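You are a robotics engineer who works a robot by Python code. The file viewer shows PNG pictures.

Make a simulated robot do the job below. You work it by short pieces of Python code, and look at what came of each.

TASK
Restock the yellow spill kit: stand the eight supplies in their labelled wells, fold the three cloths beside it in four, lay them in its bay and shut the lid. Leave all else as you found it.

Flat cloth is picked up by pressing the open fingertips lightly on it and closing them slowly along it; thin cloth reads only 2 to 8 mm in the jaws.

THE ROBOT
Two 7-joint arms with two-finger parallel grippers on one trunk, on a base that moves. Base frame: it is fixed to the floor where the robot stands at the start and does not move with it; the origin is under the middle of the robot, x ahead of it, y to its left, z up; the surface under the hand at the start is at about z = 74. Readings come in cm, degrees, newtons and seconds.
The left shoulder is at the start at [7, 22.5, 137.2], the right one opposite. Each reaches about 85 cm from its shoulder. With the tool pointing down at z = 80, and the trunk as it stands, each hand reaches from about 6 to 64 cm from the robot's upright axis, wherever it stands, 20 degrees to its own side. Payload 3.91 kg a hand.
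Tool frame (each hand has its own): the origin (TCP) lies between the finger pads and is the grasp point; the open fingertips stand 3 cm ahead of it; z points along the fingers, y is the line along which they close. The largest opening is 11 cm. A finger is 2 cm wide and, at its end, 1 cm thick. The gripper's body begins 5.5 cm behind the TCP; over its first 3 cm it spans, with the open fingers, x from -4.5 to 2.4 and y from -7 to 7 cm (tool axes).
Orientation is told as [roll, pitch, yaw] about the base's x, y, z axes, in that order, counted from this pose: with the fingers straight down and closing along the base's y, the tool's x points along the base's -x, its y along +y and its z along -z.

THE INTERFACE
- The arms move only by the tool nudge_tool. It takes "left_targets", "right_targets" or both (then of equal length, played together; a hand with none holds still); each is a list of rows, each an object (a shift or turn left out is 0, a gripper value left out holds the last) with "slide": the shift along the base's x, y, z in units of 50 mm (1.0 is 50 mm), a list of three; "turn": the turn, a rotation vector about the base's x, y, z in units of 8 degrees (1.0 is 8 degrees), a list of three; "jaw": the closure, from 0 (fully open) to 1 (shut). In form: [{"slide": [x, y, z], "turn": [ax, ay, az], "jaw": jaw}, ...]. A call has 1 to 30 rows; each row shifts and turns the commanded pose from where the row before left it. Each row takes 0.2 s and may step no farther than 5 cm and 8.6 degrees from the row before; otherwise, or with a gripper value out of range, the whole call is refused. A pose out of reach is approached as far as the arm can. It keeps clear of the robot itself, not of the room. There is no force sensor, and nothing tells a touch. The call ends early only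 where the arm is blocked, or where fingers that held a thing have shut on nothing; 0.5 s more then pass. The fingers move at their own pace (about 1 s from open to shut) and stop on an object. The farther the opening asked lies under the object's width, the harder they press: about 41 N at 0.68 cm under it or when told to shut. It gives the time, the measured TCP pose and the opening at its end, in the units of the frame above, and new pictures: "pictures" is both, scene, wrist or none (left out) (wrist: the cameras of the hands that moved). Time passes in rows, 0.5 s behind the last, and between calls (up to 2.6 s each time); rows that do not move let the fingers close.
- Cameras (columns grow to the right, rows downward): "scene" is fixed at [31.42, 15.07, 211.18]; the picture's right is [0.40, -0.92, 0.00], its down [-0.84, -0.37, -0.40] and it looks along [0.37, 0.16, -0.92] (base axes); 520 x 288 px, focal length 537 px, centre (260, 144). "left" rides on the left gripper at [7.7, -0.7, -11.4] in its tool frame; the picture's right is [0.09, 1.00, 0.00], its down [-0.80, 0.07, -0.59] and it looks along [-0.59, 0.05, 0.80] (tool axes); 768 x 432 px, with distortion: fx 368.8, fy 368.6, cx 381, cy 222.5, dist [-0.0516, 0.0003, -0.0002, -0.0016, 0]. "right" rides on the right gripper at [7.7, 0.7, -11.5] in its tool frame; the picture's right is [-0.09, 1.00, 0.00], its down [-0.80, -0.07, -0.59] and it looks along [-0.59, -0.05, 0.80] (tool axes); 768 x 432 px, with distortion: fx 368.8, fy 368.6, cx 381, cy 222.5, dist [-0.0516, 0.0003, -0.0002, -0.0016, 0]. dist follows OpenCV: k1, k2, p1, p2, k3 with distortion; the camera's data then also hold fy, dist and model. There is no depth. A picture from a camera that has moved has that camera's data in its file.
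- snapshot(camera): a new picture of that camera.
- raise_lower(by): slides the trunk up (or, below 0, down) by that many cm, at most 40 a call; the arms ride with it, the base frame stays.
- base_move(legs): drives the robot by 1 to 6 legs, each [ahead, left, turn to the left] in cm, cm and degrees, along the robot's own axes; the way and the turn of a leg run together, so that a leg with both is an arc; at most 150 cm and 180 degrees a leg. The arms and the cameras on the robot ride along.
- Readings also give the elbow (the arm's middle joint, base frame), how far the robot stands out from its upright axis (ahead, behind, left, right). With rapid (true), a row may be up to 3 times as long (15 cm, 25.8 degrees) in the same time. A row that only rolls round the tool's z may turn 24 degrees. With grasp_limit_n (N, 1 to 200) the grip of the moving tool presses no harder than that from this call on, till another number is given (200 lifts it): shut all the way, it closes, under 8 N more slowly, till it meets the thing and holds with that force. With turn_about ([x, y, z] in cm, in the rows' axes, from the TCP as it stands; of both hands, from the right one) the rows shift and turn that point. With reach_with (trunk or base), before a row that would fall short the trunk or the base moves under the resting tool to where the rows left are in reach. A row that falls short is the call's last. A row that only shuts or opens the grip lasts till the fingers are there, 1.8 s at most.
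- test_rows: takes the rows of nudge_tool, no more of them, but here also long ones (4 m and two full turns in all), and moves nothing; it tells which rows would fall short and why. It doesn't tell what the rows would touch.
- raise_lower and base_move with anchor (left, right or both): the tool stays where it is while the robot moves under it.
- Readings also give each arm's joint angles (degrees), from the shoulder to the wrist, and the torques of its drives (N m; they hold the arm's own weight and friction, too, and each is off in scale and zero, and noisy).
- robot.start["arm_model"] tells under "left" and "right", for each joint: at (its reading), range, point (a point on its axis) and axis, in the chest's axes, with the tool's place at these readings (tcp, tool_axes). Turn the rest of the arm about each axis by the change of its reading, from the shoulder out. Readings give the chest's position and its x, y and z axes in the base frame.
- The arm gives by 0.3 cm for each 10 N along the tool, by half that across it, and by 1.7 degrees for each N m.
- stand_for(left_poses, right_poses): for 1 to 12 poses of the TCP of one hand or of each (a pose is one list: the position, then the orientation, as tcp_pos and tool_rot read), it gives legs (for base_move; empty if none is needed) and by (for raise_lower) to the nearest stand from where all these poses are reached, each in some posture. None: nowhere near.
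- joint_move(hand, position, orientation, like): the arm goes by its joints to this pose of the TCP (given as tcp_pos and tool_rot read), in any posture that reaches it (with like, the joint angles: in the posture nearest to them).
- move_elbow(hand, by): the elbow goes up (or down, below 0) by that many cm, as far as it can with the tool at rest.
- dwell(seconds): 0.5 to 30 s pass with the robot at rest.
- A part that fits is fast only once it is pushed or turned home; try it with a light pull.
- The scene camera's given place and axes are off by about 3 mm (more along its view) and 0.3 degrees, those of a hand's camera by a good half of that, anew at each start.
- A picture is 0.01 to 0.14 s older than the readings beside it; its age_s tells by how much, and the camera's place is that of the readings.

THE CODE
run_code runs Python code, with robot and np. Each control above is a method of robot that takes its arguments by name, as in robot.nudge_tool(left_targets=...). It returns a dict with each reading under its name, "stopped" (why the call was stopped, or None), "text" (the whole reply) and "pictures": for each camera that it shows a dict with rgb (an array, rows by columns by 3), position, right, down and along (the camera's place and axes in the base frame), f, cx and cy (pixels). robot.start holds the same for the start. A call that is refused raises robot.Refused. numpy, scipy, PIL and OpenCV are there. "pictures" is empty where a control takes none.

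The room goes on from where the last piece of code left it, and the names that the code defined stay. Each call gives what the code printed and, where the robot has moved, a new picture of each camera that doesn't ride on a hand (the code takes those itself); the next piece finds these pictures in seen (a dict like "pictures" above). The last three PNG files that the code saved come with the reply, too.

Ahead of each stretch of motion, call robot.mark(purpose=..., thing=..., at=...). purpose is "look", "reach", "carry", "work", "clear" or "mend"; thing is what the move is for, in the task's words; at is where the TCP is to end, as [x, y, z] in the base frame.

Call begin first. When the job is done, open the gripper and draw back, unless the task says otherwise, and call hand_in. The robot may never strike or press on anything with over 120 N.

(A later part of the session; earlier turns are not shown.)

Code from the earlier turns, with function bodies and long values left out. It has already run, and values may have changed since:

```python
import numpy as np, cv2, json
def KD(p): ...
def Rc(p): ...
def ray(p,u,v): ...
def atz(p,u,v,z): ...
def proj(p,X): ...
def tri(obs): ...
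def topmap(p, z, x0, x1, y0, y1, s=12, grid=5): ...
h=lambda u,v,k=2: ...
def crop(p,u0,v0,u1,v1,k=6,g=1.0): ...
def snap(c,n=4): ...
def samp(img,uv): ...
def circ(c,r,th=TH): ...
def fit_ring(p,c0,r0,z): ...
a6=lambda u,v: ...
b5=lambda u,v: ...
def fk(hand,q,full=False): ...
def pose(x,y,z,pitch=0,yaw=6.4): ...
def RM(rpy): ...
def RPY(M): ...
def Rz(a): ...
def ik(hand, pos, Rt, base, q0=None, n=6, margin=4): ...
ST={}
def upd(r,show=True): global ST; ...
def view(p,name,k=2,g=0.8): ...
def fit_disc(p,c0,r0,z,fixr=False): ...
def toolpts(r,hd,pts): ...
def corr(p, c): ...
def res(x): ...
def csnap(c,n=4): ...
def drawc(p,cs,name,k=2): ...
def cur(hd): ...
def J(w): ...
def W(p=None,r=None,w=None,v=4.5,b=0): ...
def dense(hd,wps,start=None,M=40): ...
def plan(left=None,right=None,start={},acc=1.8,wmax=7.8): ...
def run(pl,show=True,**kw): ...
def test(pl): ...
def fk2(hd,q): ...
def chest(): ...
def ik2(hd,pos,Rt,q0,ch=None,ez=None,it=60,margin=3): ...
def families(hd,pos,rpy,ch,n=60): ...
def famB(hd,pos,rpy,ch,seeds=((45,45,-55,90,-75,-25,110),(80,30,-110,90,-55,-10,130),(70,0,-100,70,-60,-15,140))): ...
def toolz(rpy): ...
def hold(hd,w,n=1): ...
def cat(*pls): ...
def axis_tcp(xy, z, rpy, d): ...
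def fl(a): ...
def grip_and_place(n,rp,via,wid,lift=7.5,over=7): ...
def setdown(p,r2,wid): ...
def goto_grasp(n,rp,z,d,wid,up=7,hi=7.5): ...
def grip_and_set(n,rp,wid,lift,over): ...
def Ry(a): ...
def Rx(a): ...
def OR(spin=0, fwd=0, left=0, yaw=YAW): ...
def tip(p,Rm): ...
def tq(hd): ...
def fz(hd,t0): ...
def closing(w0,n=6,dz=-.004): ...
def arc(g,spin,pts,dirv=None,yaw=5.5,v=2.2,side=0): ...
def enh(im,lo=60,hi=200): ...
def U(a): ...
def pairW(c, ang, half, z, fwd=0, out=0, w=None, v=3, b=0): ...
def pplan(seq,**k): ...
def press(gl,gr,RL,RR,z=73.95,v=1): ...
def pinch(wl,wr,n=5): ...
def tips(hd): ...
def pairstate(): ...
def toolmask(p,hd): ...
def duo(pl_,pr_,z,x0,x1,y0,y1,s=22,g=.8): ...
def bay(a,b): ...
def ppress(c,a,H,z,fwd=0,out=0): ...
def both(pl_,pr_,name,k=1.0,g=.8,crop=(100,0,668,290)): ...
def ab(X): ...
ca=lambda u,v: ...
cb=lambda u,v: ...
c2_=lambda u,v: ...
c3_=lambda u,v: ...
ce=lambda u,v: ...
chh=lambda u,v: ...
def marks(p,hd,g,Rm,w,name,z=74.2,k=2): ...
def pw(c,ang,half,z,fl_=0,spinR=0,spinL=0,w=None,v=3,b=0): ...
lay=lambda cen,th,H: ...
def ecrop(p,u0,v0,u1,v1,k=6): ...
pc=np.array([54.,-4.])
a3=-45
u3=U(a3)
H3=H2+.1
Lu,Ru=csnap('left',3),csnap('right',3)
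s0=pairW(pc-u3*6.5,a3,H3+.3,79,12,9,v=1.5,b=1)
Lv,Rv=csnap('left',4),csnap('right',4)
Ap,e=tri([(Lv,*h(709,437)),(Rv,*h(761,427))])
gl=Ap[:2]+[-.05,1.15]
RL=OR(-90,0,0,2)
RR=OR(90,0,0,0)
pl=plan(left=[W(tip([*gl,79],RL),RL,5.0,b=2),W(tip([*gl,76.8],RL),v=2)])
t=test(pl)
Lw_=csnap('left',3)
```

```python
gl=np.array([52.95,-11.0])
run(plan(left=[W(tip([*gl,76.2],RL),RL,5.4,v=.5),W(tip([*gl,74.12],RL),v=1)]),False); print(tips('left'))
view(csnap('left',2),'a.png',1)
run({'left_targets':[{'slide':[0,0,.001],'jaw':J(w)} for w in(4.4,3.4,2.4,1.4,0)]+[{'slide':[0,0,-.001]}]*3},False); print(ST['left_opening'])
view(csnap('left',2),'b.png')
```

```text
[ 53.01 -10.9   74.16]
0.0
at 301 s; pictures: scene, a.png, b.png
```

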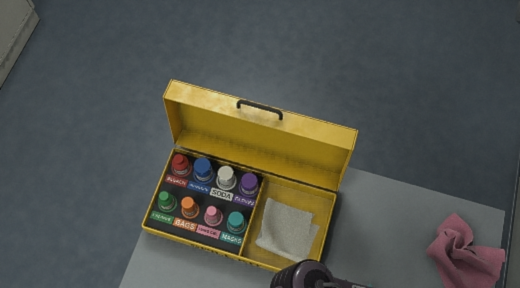

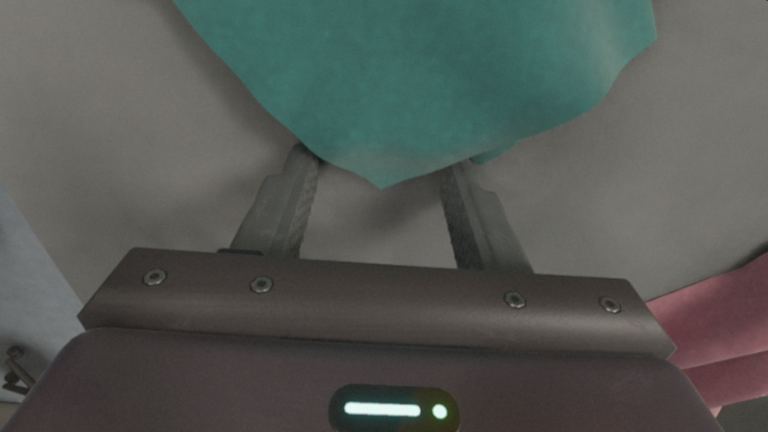

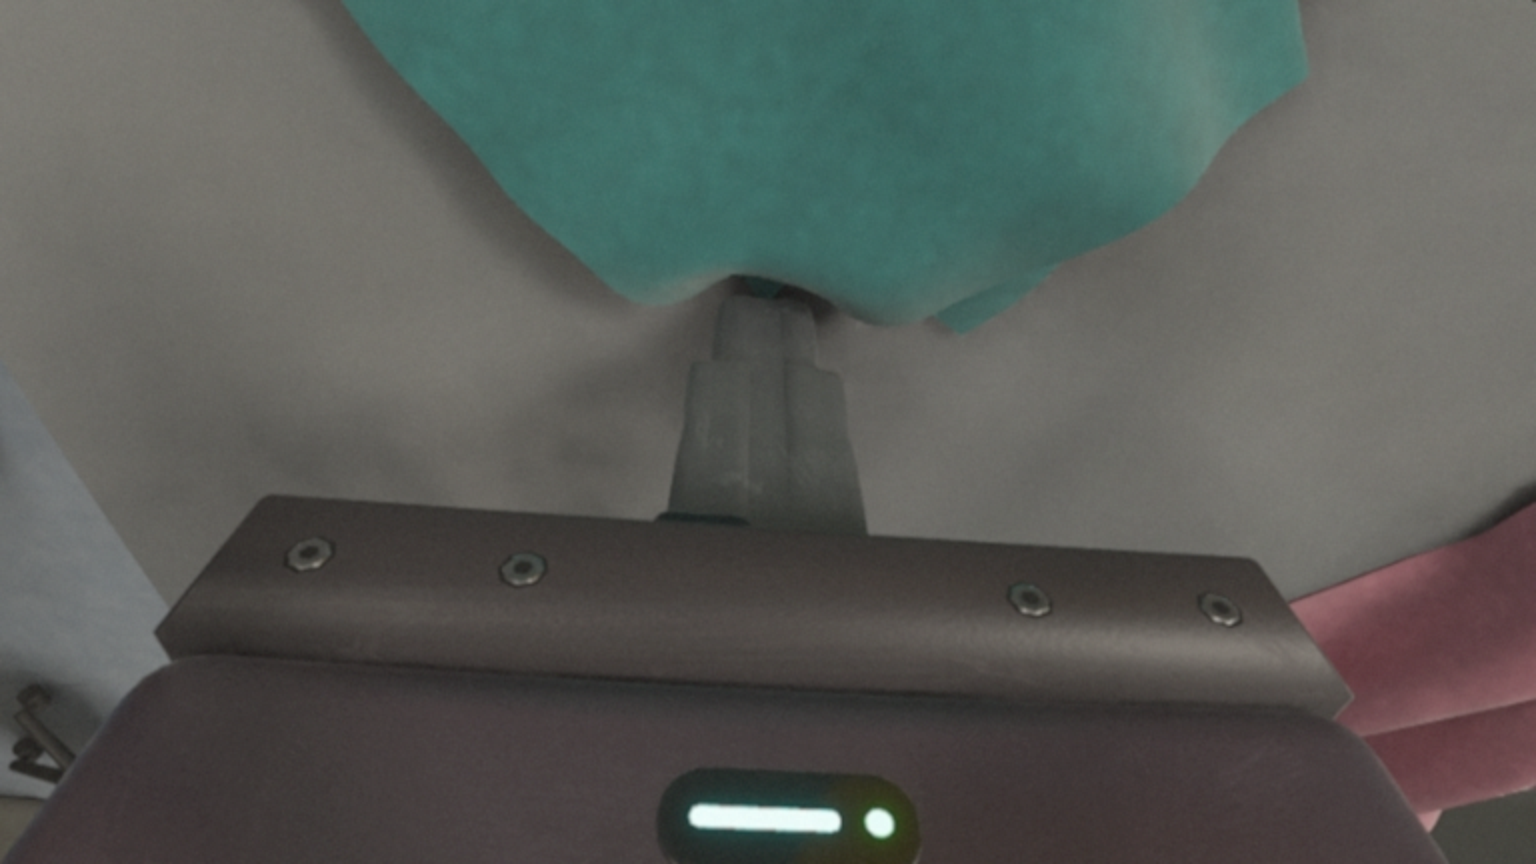

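```python
run(plan(left=[W(tip([53,-12.8,74.8],RL),RL,0,v=1.5,b=.8),W(tip([53.2,-12,78],RL),RL,2.5,v=1.5)]))
Lw_=csnap('left',4); Rw_=csnap('right',4); marks(Lw_,'left',[53.2,-10.2],RL,2.5,'a.png',z=74.3)
```

```text
t 302.9 stopped None
  left [53.19, -11.99, 81.02] [-0.2, 0.3, -88.1] open 2.52 q [75.9, -12.1, -113.0, 69.7, -66.8, -6.3, 79.0] elb [47.0, 13.6, 119.1]
  right [51.8, -27.57, 86.98] [0.0, 0.2, 79.8] open 3.43 q [93.6, 63.7, -123.6, 120.6, -62.6, -13.8, 69.6] elb [41.0, -50.6, 126.7]
at 303 s; pictures: scene, a.png
```

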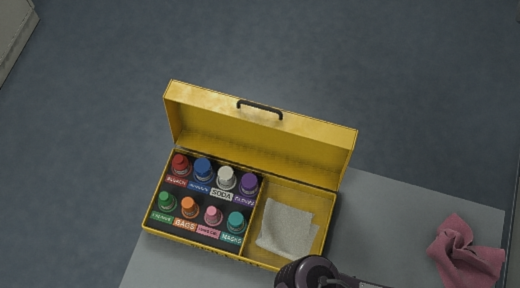

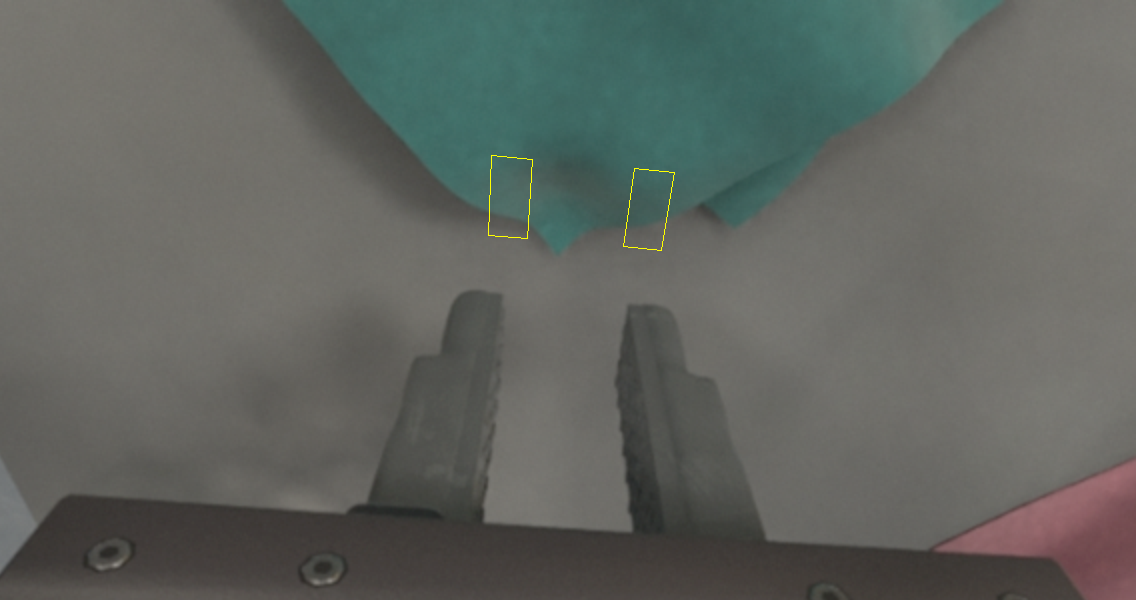

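```python
print(atz(Lw_,*h(758,254),74.2))
gl=np.array([52.95,-9.95])
run(plan(left=[W(tip([*gl,77],RL),RL,2.7,v=1.5,b=.5),W(tip([*gl,75.5],RL),v=1.5)]),False)
press(gl,None,RL,None,73.9); view(csnap('left',2),'a.png',1); pinch(2.7,None); view(csnap('left',2),'b.png',1)
```

```text
[ 52.82 -11.61  74.2 ]
press [(77.3, 8.5), (86.98, 0.7)] None
pinch 0.0 3.43 1.9 None
at 307 s; pictures: scene, a.png, b.png
```

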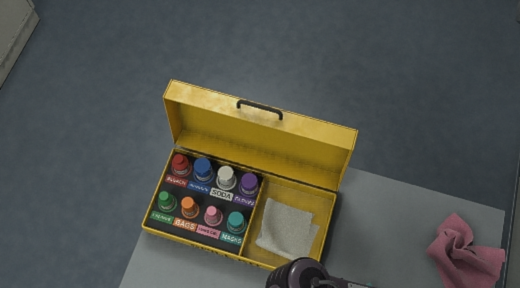

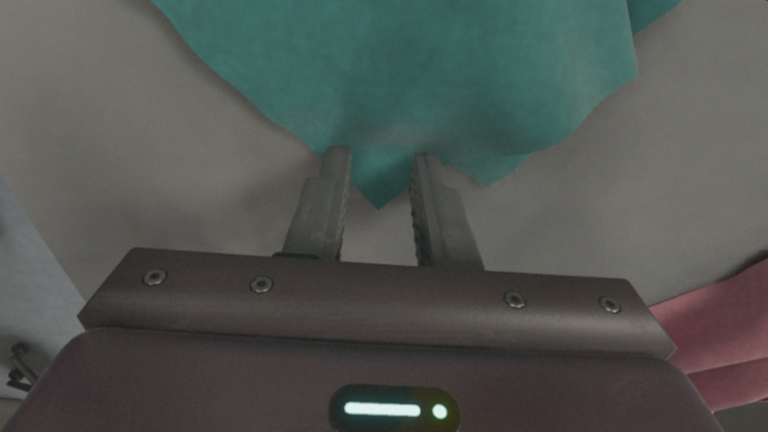

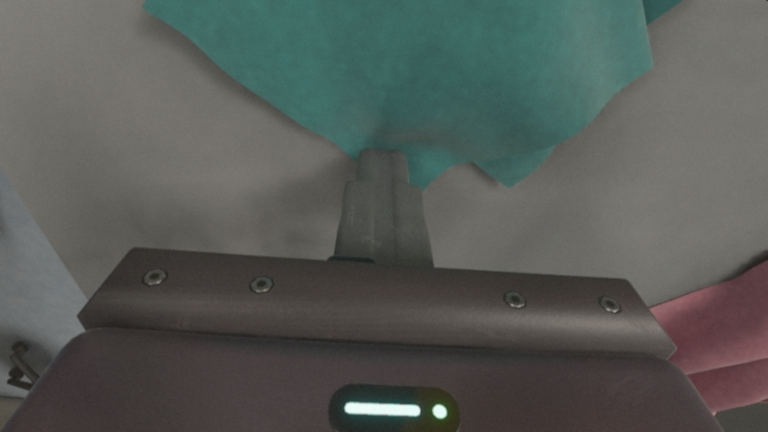

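```python
run(plan(left=[W(tip([53.2,-10.3,76.3],RL),RL,0,v=1.5,b=.5),W(tip([54.2,-11,77.3],RL),RL,2.8,v=.6)]),False)
Lw_=csnap('left',5); marks(Lw_,'left',[54.3,-10.0],RL,2.8,'a.png',z=74.3); Rw_=csnap('right',5); ecrop(Rw_,280,150,480,280,6).save('b.png'); print(ST['left_opening'])
```

```text
2.79
at 309 s; pictures: scene, a.png, b.png
```

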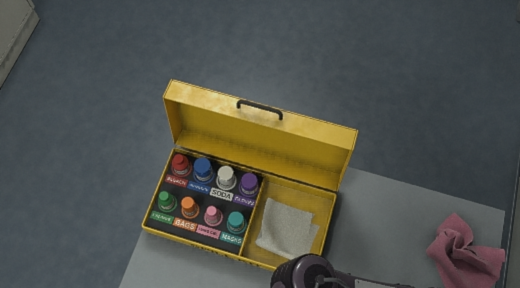

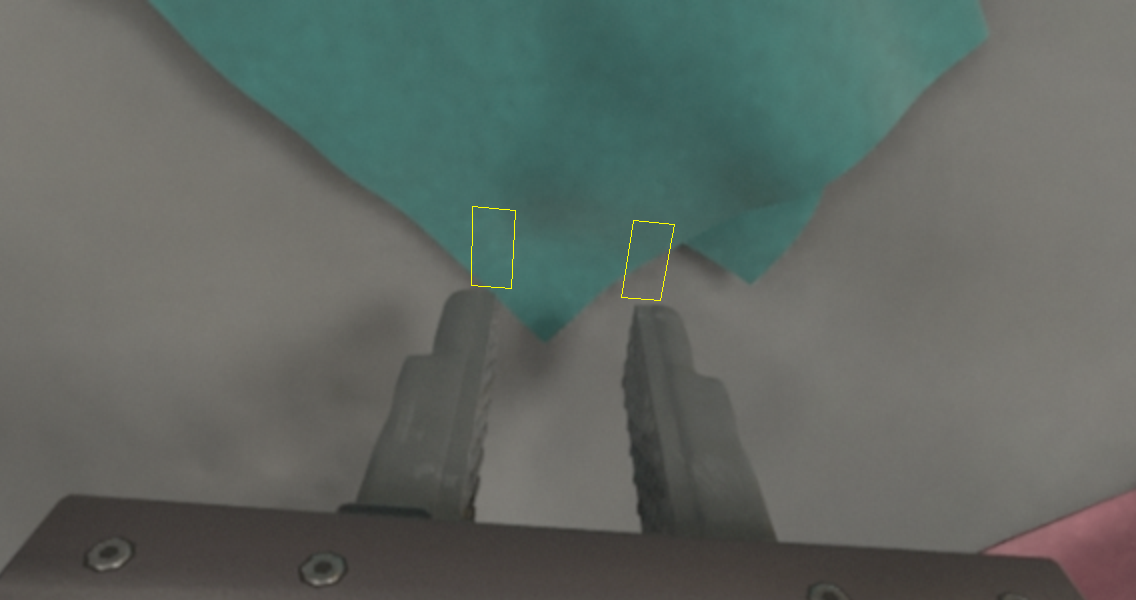

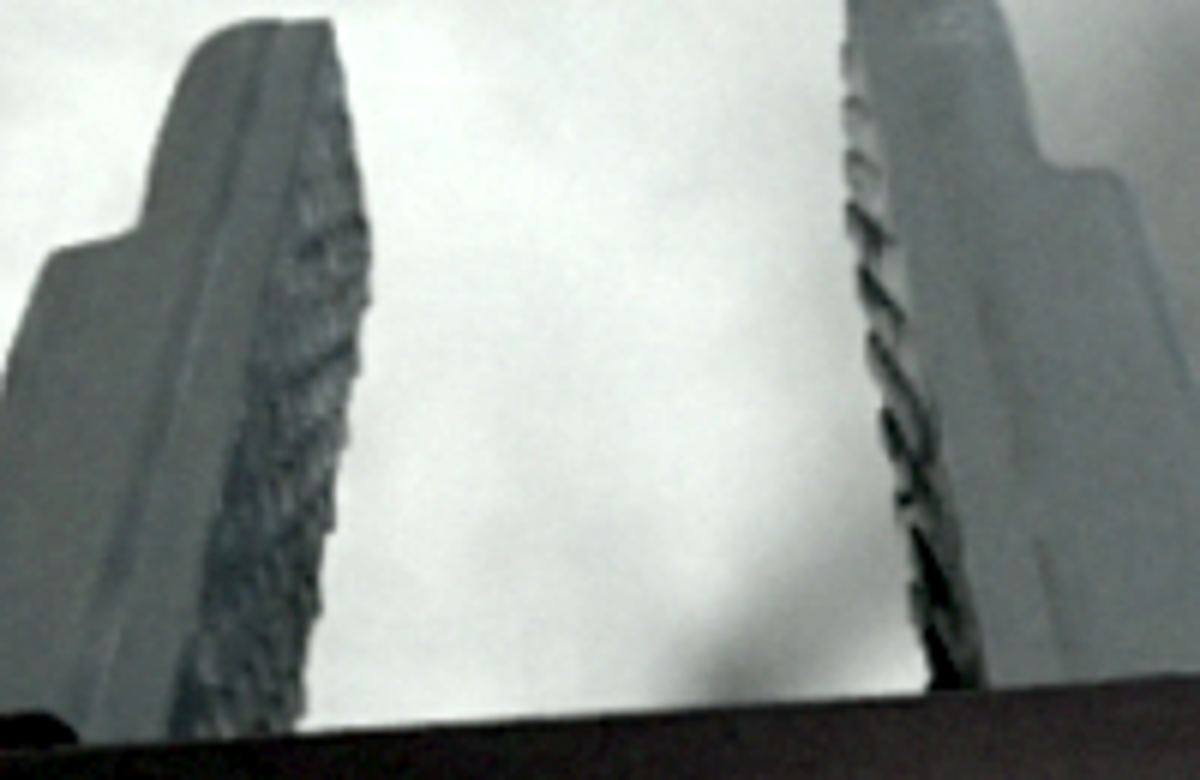

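```python
tp=atz(Lw_,*h(746,342),74.4); print(tp)
gl=tp[:2]+[-.05,1.85]; RL=OR(-90,0,0,0)
run(plan(left=[W(tip([*gl,75.8],RL),RL,2.7,v=1.5)]),False)
press(gl,None,RL,None,73.88); view(csnap('left',2),'a.png',1); print(ST['left_tool_rot'])
```

```text
[ 53.96 -12.4   74.4 ]
press [(77.24, 9.0), (86.95, -1.5)] None
[-0.3, 0.0, -90.2]
at 311 s; pictures: scene, a.png
```

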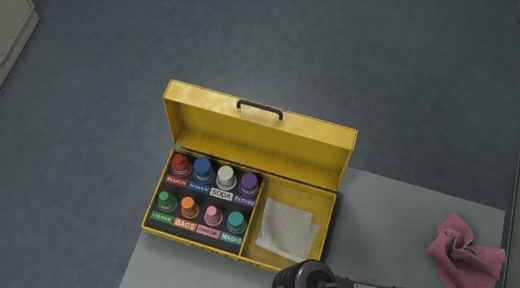

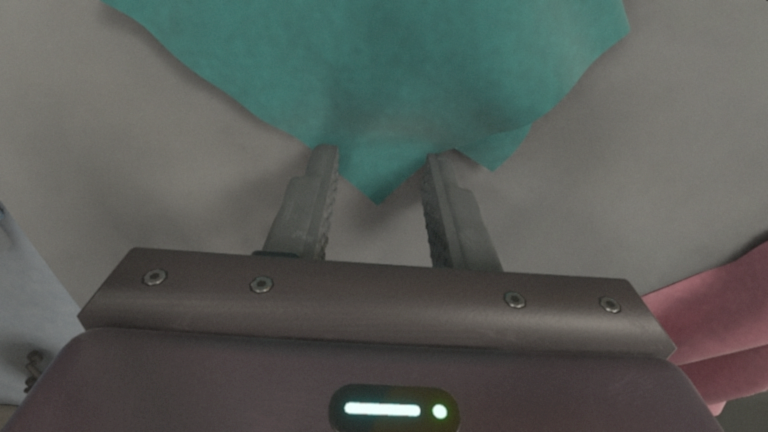

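```python
print(ST['left_opening'])
gl=gl+[0.05,.25]; RL=OR(-90,-1.0,0,0)
run(plan(left=[W(tip([*gl,75.6],RL),RL,None,v=1)]),False); run({'left_targets':[{'jaw':J(2.3)}]},False); print(ST['left_opening'])
press(gl,None,RL,None,73.8); view(csnap('left',2),'a.png',1); print(ST['left_tool_rot'],ST['left_opening'])
```

```text
3.64
2.35
press [(77.26, 12.6), (86.96, -1.5)] None
[-1.1, 0.1, -89.9] 2.31
at 314 s; pictures: scene, a.png
```

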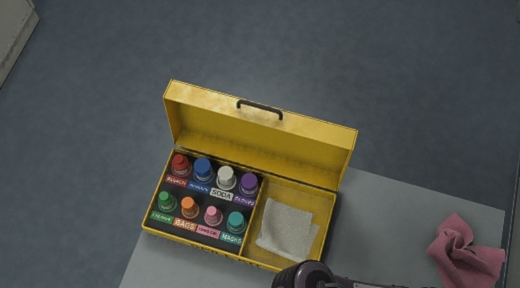

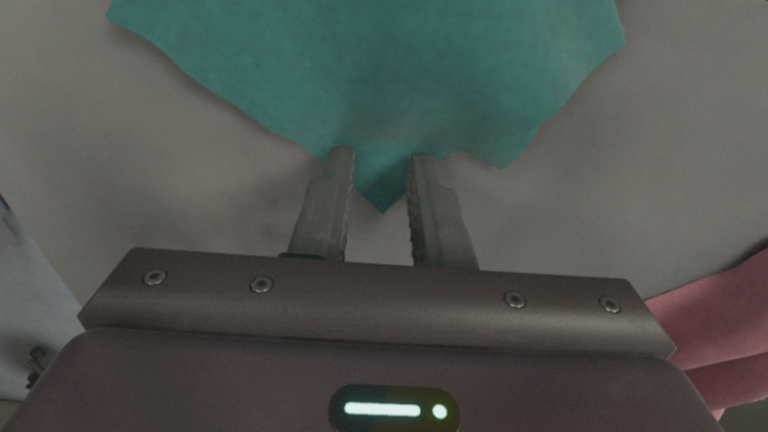

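```python
def tilt_by(hd,deg,axis):
    v=np.array([*axis,0.])*deg/8
    run({hd+'_targets':[{'turn':[float(a) for a in v]}]},False,turn_about=[0,0,-3]); print(deg,ST[hd+'_tool_rot'],tips(hd))
tilt_by('left',2.0,[0,1])
view(csnap('left',2),'a.png',1)
```

```text
2.0 [-2.7, 0.1, -89.8] [ 54.11 -10.42  74.25]
at 315 s; pictures: scene, a.png
```

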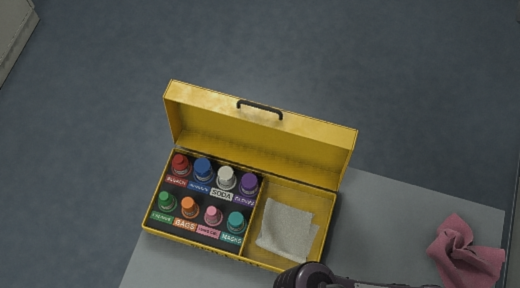

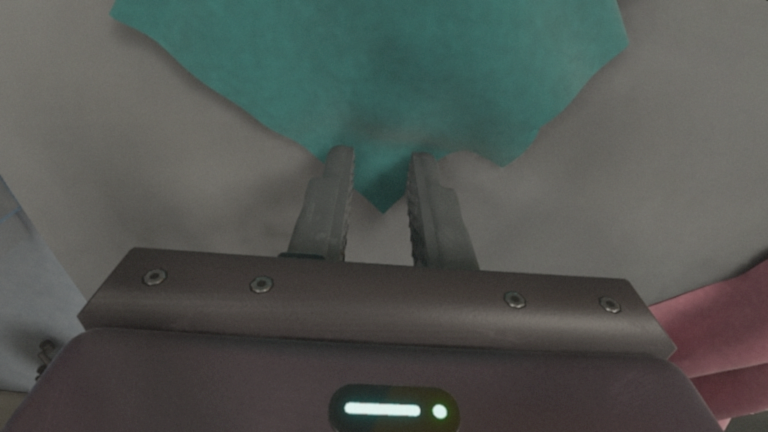

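```python
pinch(2.3,None,4); view(csnap('left',2),'a.png')
```

```text
pinch 0.0 3.43 2.0 None
at 317 s; pictures: scene, a.png
```

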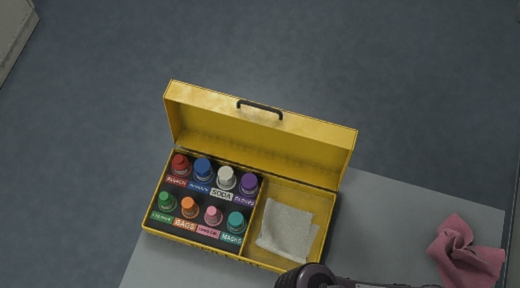

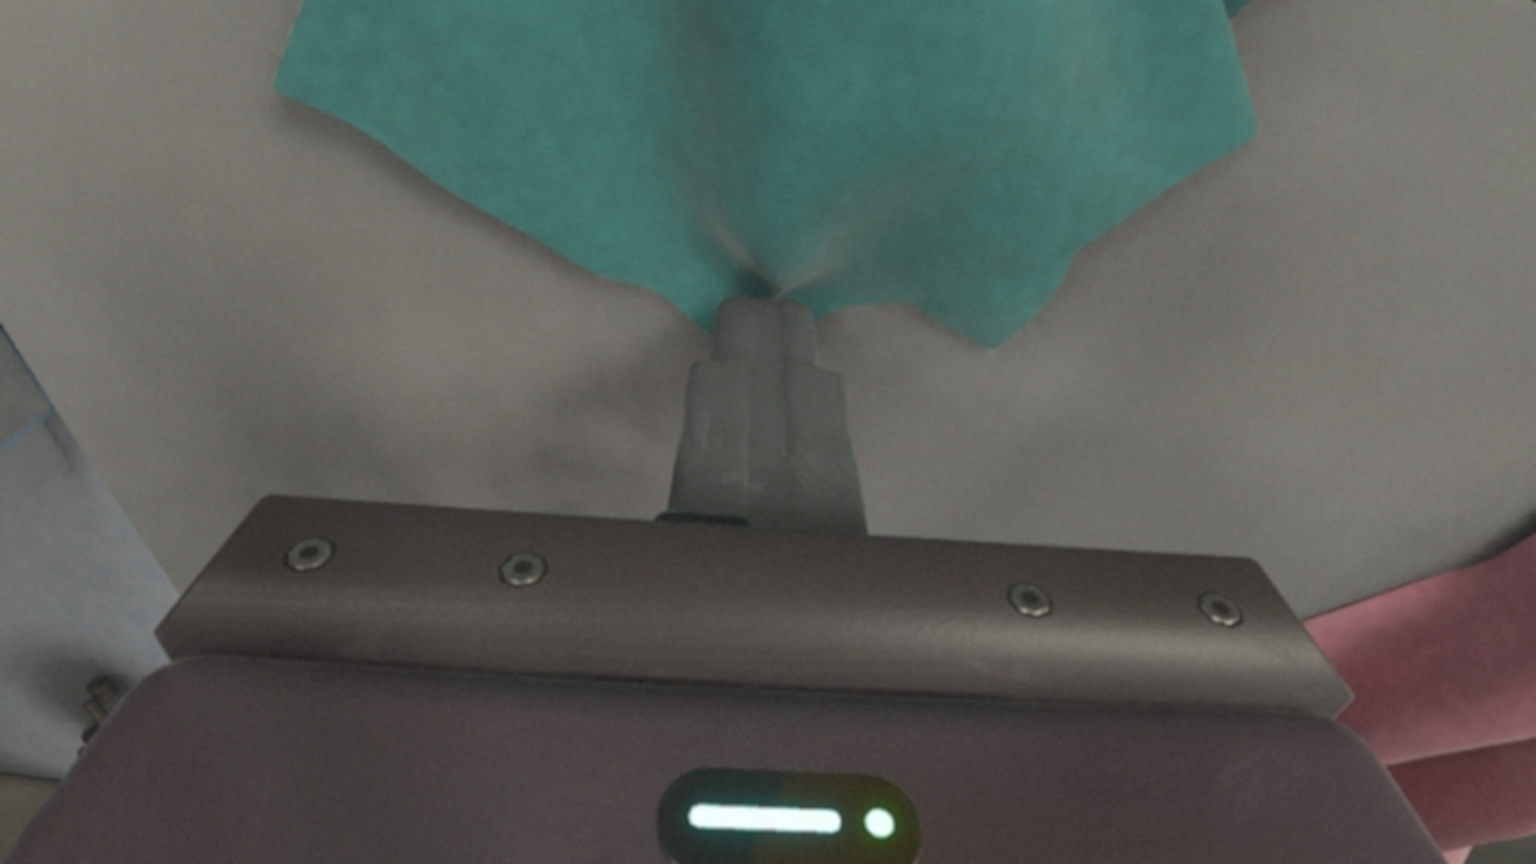

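```python
robot.mark(purpose='mend',thing='teal cloth',at=[57,0,80])
s=pairW([57,-1.5],45,6.2,82.5,0,4,5.0)
RRm=OR(90,0,0,25)
pl=plan(left=[W(tip([53.5,-9,79],RL),RL,0,v=2,b=2),W(tip([52,0,83],OR(-90,0,0,25)),OR(-90,0,0,25),5.0,b=3),s[0]],right=[W(cur('right')[0]+[.5,1,0],v=2),W(tip([60,-16,84],RRm),RRm,5.0,b=3),s[1]]); t=test(pl); assert 'every row' in t
run(pl); Lx,Rx=csnap('left',4),csnap('right',4); view(Lx,'b.png',g=.7);view(Rx,'c.png',g=.7); duo(Lx,Rx,74.6,42,68,-17,11,s=27,g=.7).save('a.png')
```

```text
12 rows: every row is in reach
t 319.9 stopped None
  left [52.46, 3.29, 84.98] [0.2, -4.2, -45.0] open 5.03 q [78.3, 22.3, -106.5, 102.2, -67.9, -17.3, 116.7] elb [45.0, 31.1, 120.5]
  right [61.56, -5.97, 85.48] [0.1, -4.1, 135.0] open 5.03 q [89.4, 18.5, -118.1, 86.5, -59.7, 4.5, 29.8] elb [53.0, -30.8, 125.6]
at 320 s; pictures: scene, b.png, c.png, a.png
```

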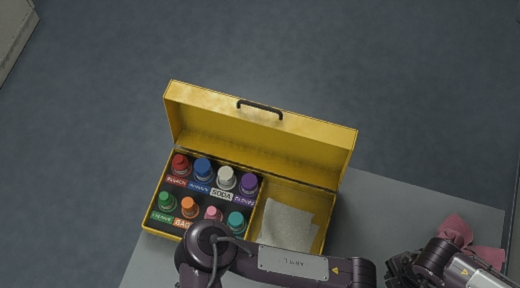

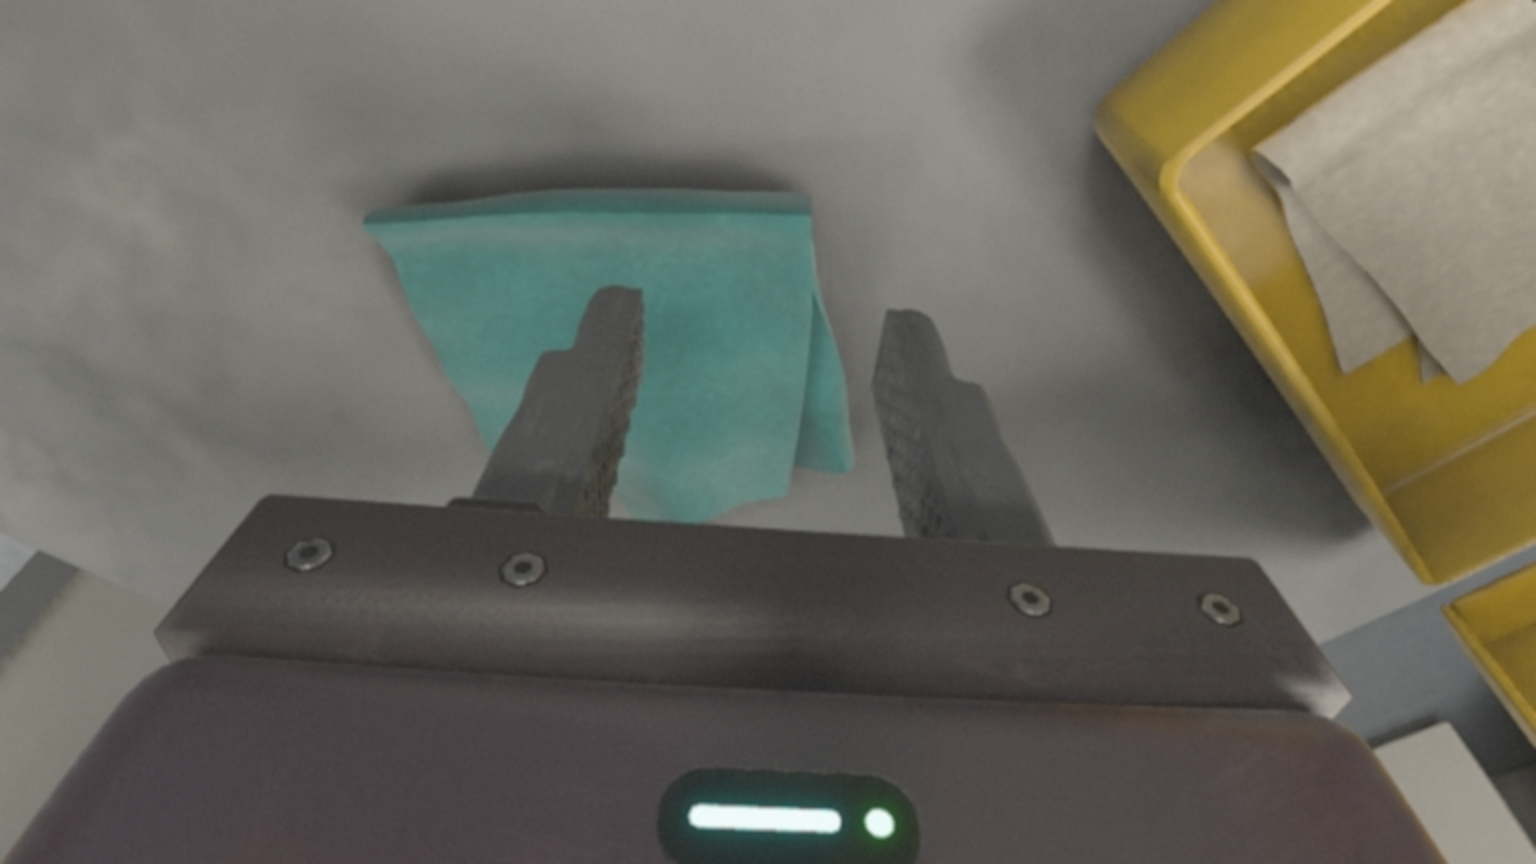

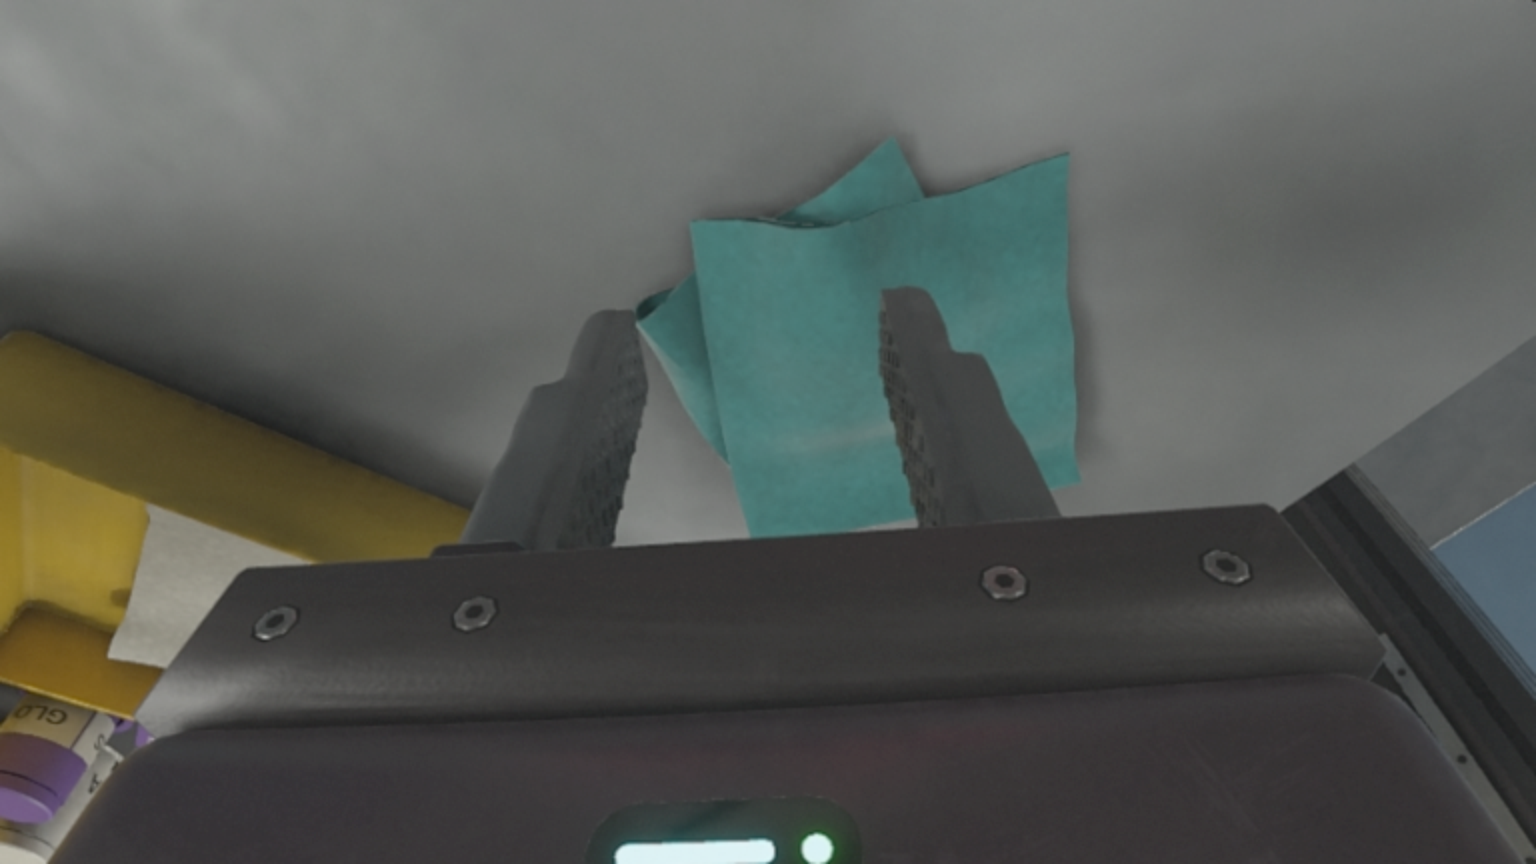

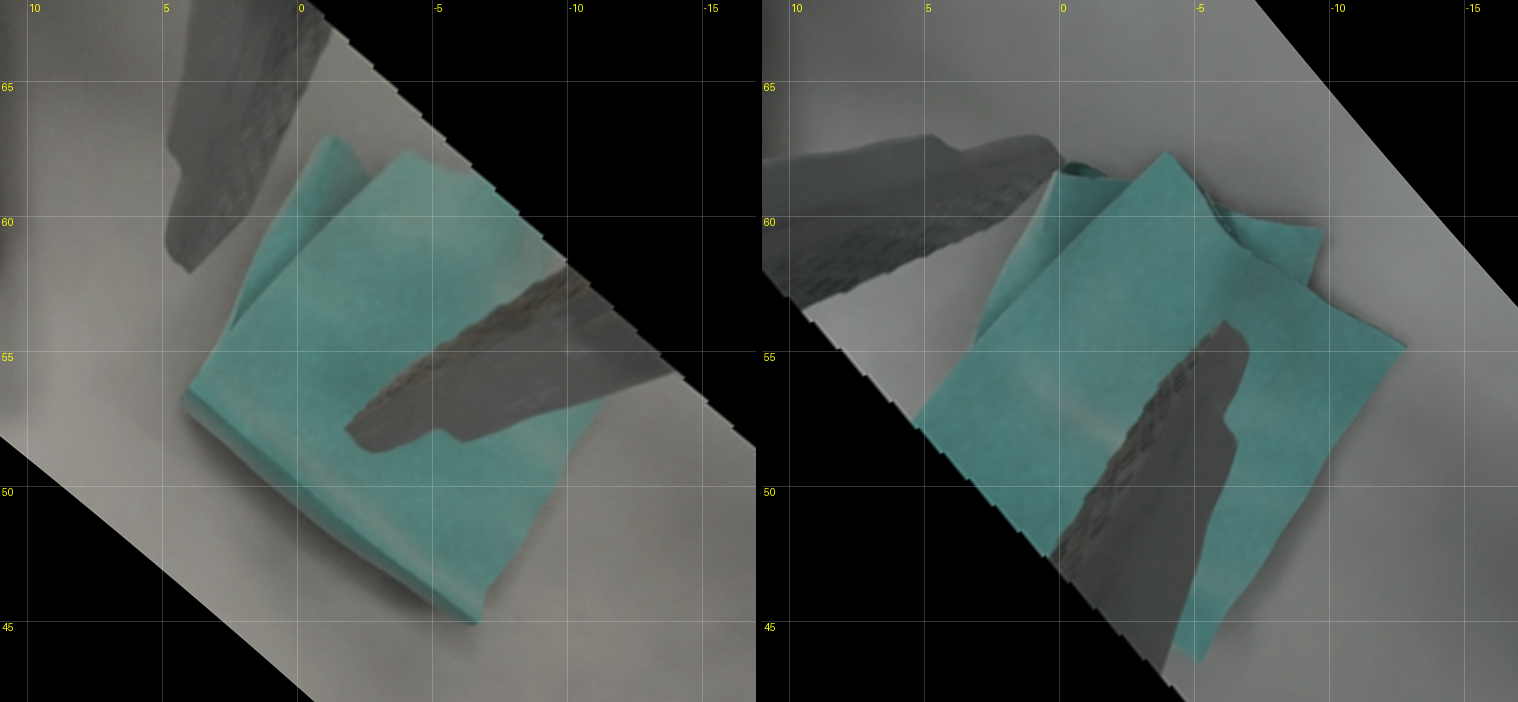

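```python
L=csnap('left',3); R=csnap('right',3); S=csnap('scene',3)
both(L,R,'a.png')
view(S,'s.png',2,1.0)
print(cur('left'),cur('right'))
import inspect
```

```text
(array([52.46,  3.29, 84.98]), array([[-0.71,  0.71,  0.05],
       [ 0.71,  0.71, -0.05],
       [-0.07,  0.  , -1.  ]])) (array([61.56, -5.97, 85.48]), array([[ 0.71, -0.71, -0.05],
       [-0.71, -0.71,  0.05],
       [-0.07,  0.  , -1.  ]]))
at 320 s; pictures: a.png, s.png
```

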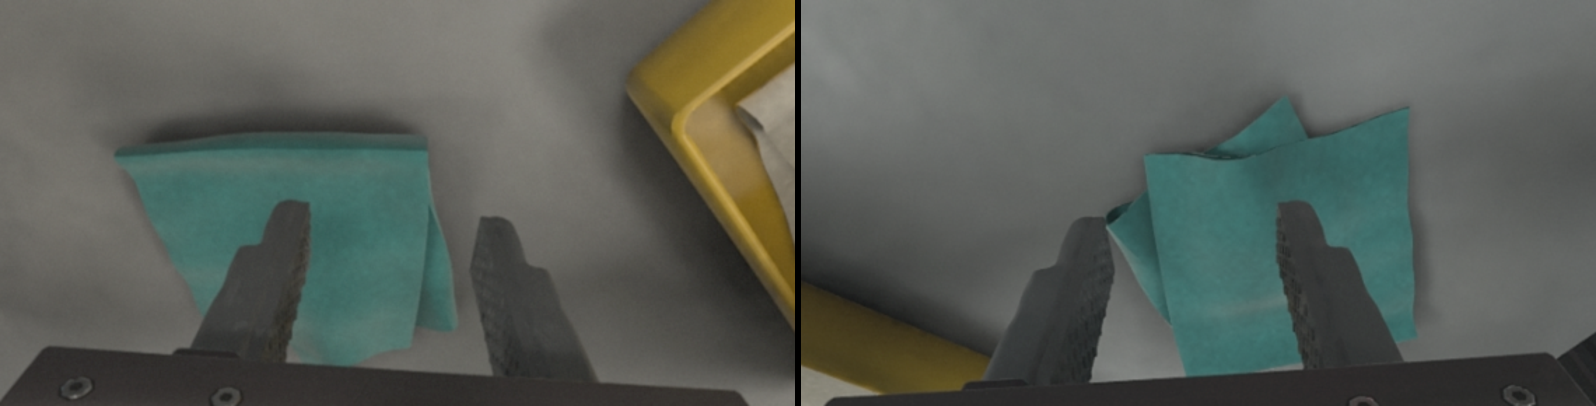

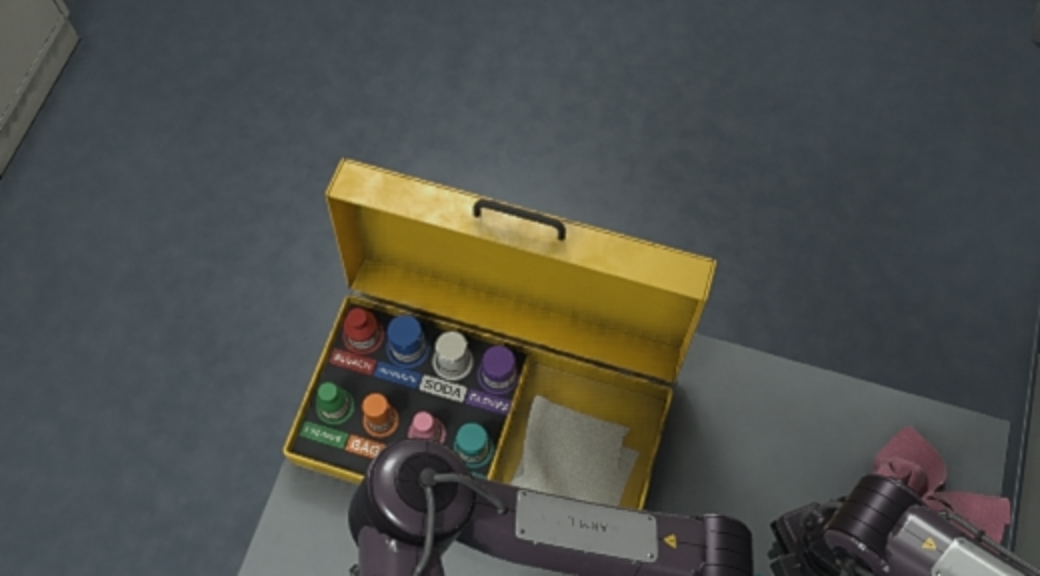

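```python
im=duo(L,R,74.5,40,68,-18,10,s=26); im.save('a.png')
print(im.size)
```

```text
(1462, 728)
at 320 s; pictures: a.png
```

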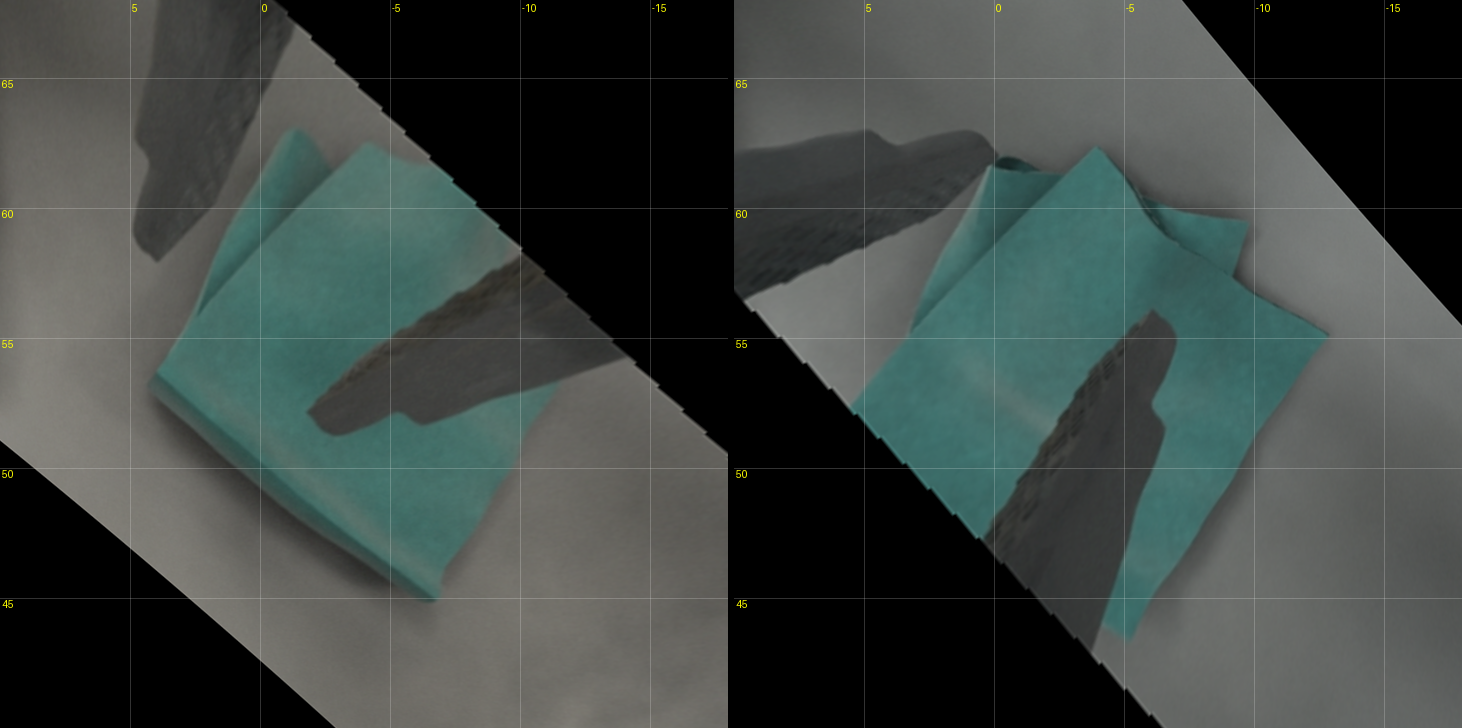

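```python
Cc=tri([(L,100+428/1.4,143/1.4),(R,100+(1185-801)/1.4,372/1.4)]); print(Cc)
d=U(-43); n=U(47); C0=np.array([53.4,4.1])
gl=C0+d*1.7+n*(-0.4); gr=C0+d*8.4+n*0.4
print(gl,gr,np.linalg.norm(gl-gr))
RL=OR(-90,-5,-6,47); RR=OR(90,-4.3,6,47)
marks(L,'left',gl,RL,4.2,'a.png'); marks(R,'right',gr,RR,5.4,'b.png'); marks(L,'left',gr,RR,5.4,'c.png')
pl=plan(left=[W(tip([*gl,76.5],RL),RL,4.2,v=2.5)],right=[W(tip([*gr,76.5],RR),RR,5.4,v=2.5)])
print(test(pl)[:300])
```

```text
(array([52.98,  4.56, 75.91]), [array([0.7, 0.1]), array([ 0.5, -0.1])])
[54.37  2.65] [59.82 -1.34] 6.74759216313493
Traceback (most recent call last):
  File "code87", line 6, in <module>
    RL=OR(-90,-5,-6,47); RR=OR(90,-4.3,6,47)
  File "code23", line 6, in OR
    return Rz(yaw)@Rx(left)@Ry(-fwd)@Rz(spin)@R0T
                   ~~^^^^^^
TypeError: 'dict' object is not callable
at 320 s; pictures: none, as the robot has not moved
```

```python
print(type(Rx),type(Ry),type(Rz)); 
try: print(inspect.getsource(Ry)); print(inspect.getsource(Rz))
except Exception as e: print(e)
def Rx(a):
    a=np.radians(a); return np.array([[1,0,0],[0,np.cos(a),-np.sin(a)],[0,np.sin(a),np.cos(a)]])
print(Ry(10).round(3),Rz(10).round(3))
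print(OR(-90,-4,0,45).round(2), cur('left')[1])
```

```text
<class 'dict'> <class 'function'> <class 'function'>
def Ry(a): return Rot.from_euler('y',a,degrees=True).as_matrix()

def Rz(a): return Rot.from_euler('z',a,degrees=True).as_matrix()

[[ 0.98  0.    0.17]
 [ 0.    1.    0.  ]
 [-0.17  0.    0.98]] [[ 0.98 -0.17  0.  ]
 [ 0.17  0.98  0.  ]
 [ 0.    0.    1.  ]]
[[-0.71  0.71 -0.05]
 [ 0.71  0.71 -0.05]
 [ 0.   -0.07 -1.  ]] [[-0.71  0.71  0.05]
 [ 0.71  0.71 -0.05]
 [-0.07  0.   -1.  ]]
at 320 s; pictures: none, as the robot has not moved
```

```python
d=U(-43); n=U(47); C0=np.array([53.0,4.5])
gl=C0+d*1.35+n*(-0.3); gr=C0+d*9.2+n*0.5
print(gl,gr,np.linalg.norm(gl-gr))
RL=OR(-90,-5,-7,48); RR=OR(90,-4.3,7,48)
marks(L,'left',gl,RL,4.4,'a.png',z=74.6); marks(R,'right',gr,RR,5.6,'b.png',z=74.6); marks(L,'left',gr,RR,5.6,'c.png',z=74.6)
pl=plan(left=[W(tip([*gl,76.8],RL),RL,4.4,v=2.5)],right=[W(tip([*gr,76.8],RR),RR,5.6,v=2.5)])
print(test(pl)[:300])
```

```text
[53.78  3.36] [60.07 -1.41] 7.890659034580064
5 rows: every row is in reach
every row is in reach
at 320 s; pictures: scene, a.png, b.png, c.png
```

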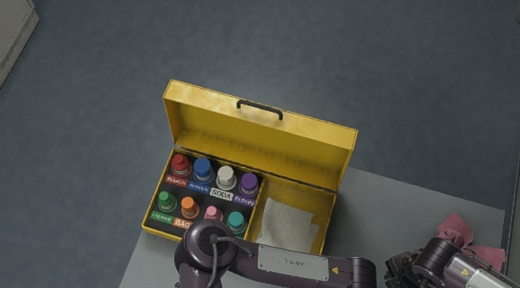

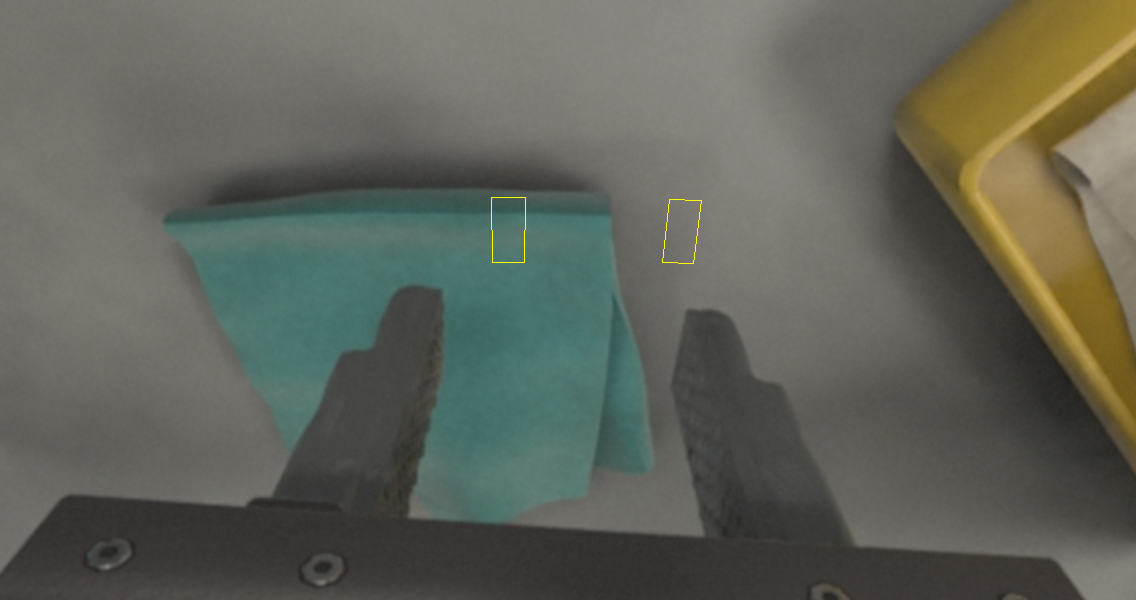

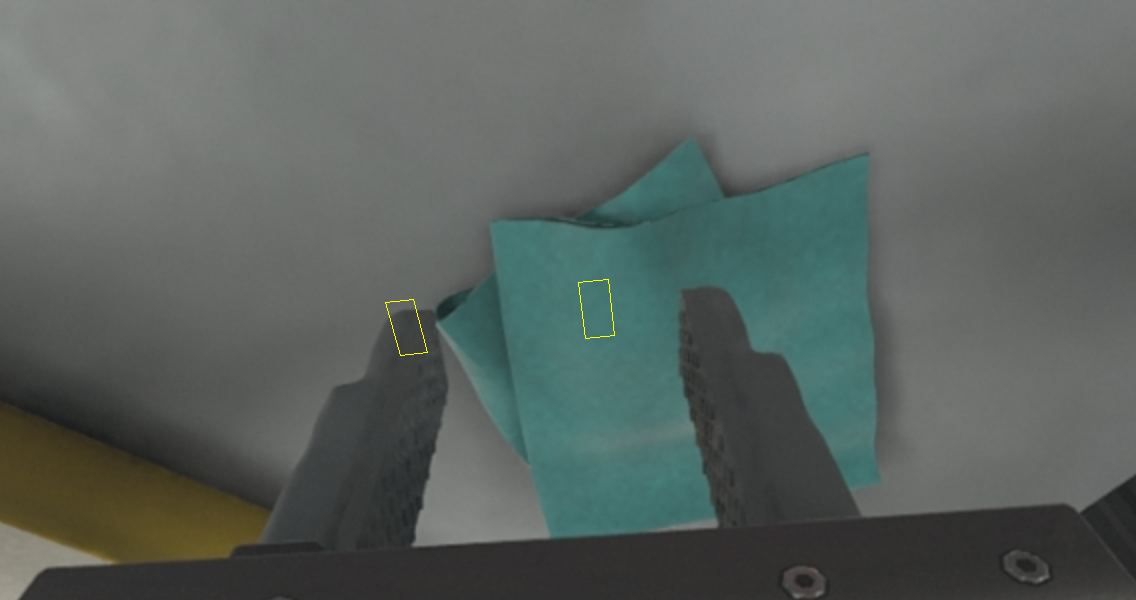

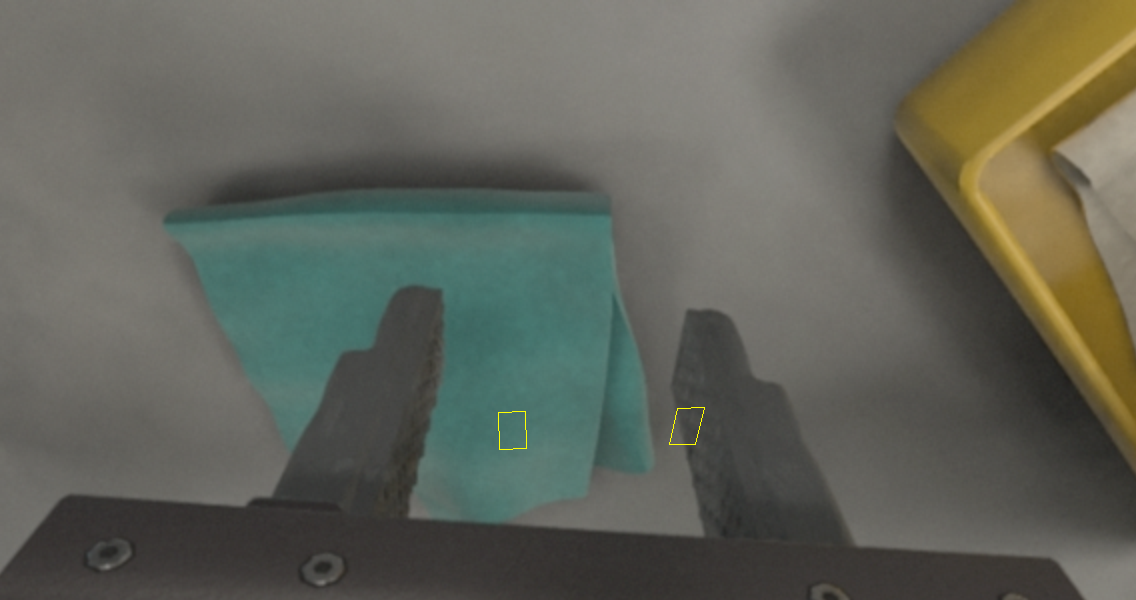

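```python
gl=C0+d*1.6+n*(-0.3); gr=C0+d*9.3+n*0.5
RL=OR(-90,-5,-7.5,48); RR=OR(90,-4.3,7.5,48)
robot.mark(purpose='mend',thing='teal cloth',at=[*map(float,tip([*gl,74.3],RL))])
run(plan(left=[W(tip([*gl,77],RL),RL,4.4,v=2.5,b=1),W(tip([*gl,75.6],RL),RL,v=1.5)],right=[W(tip([*gr,77],RR),RR,5.6,v=2.5,b=1),W(tip([*gr,75.6],RR),RR,v=1.5)]),False)
press(gl,gr,RL,RR,z=74.15)
print(tips('left'),tips('right'))
L=csnap('left',2); R=csnap('right',2); both(L,R,'a.png')
```

```text
press [(77.37, 5.6), (77.36, 6.8)] None
[54.04  3.22 74.41] [60.12 -1.49 74.39]
at 323 s; pictures: scene, a.png
```

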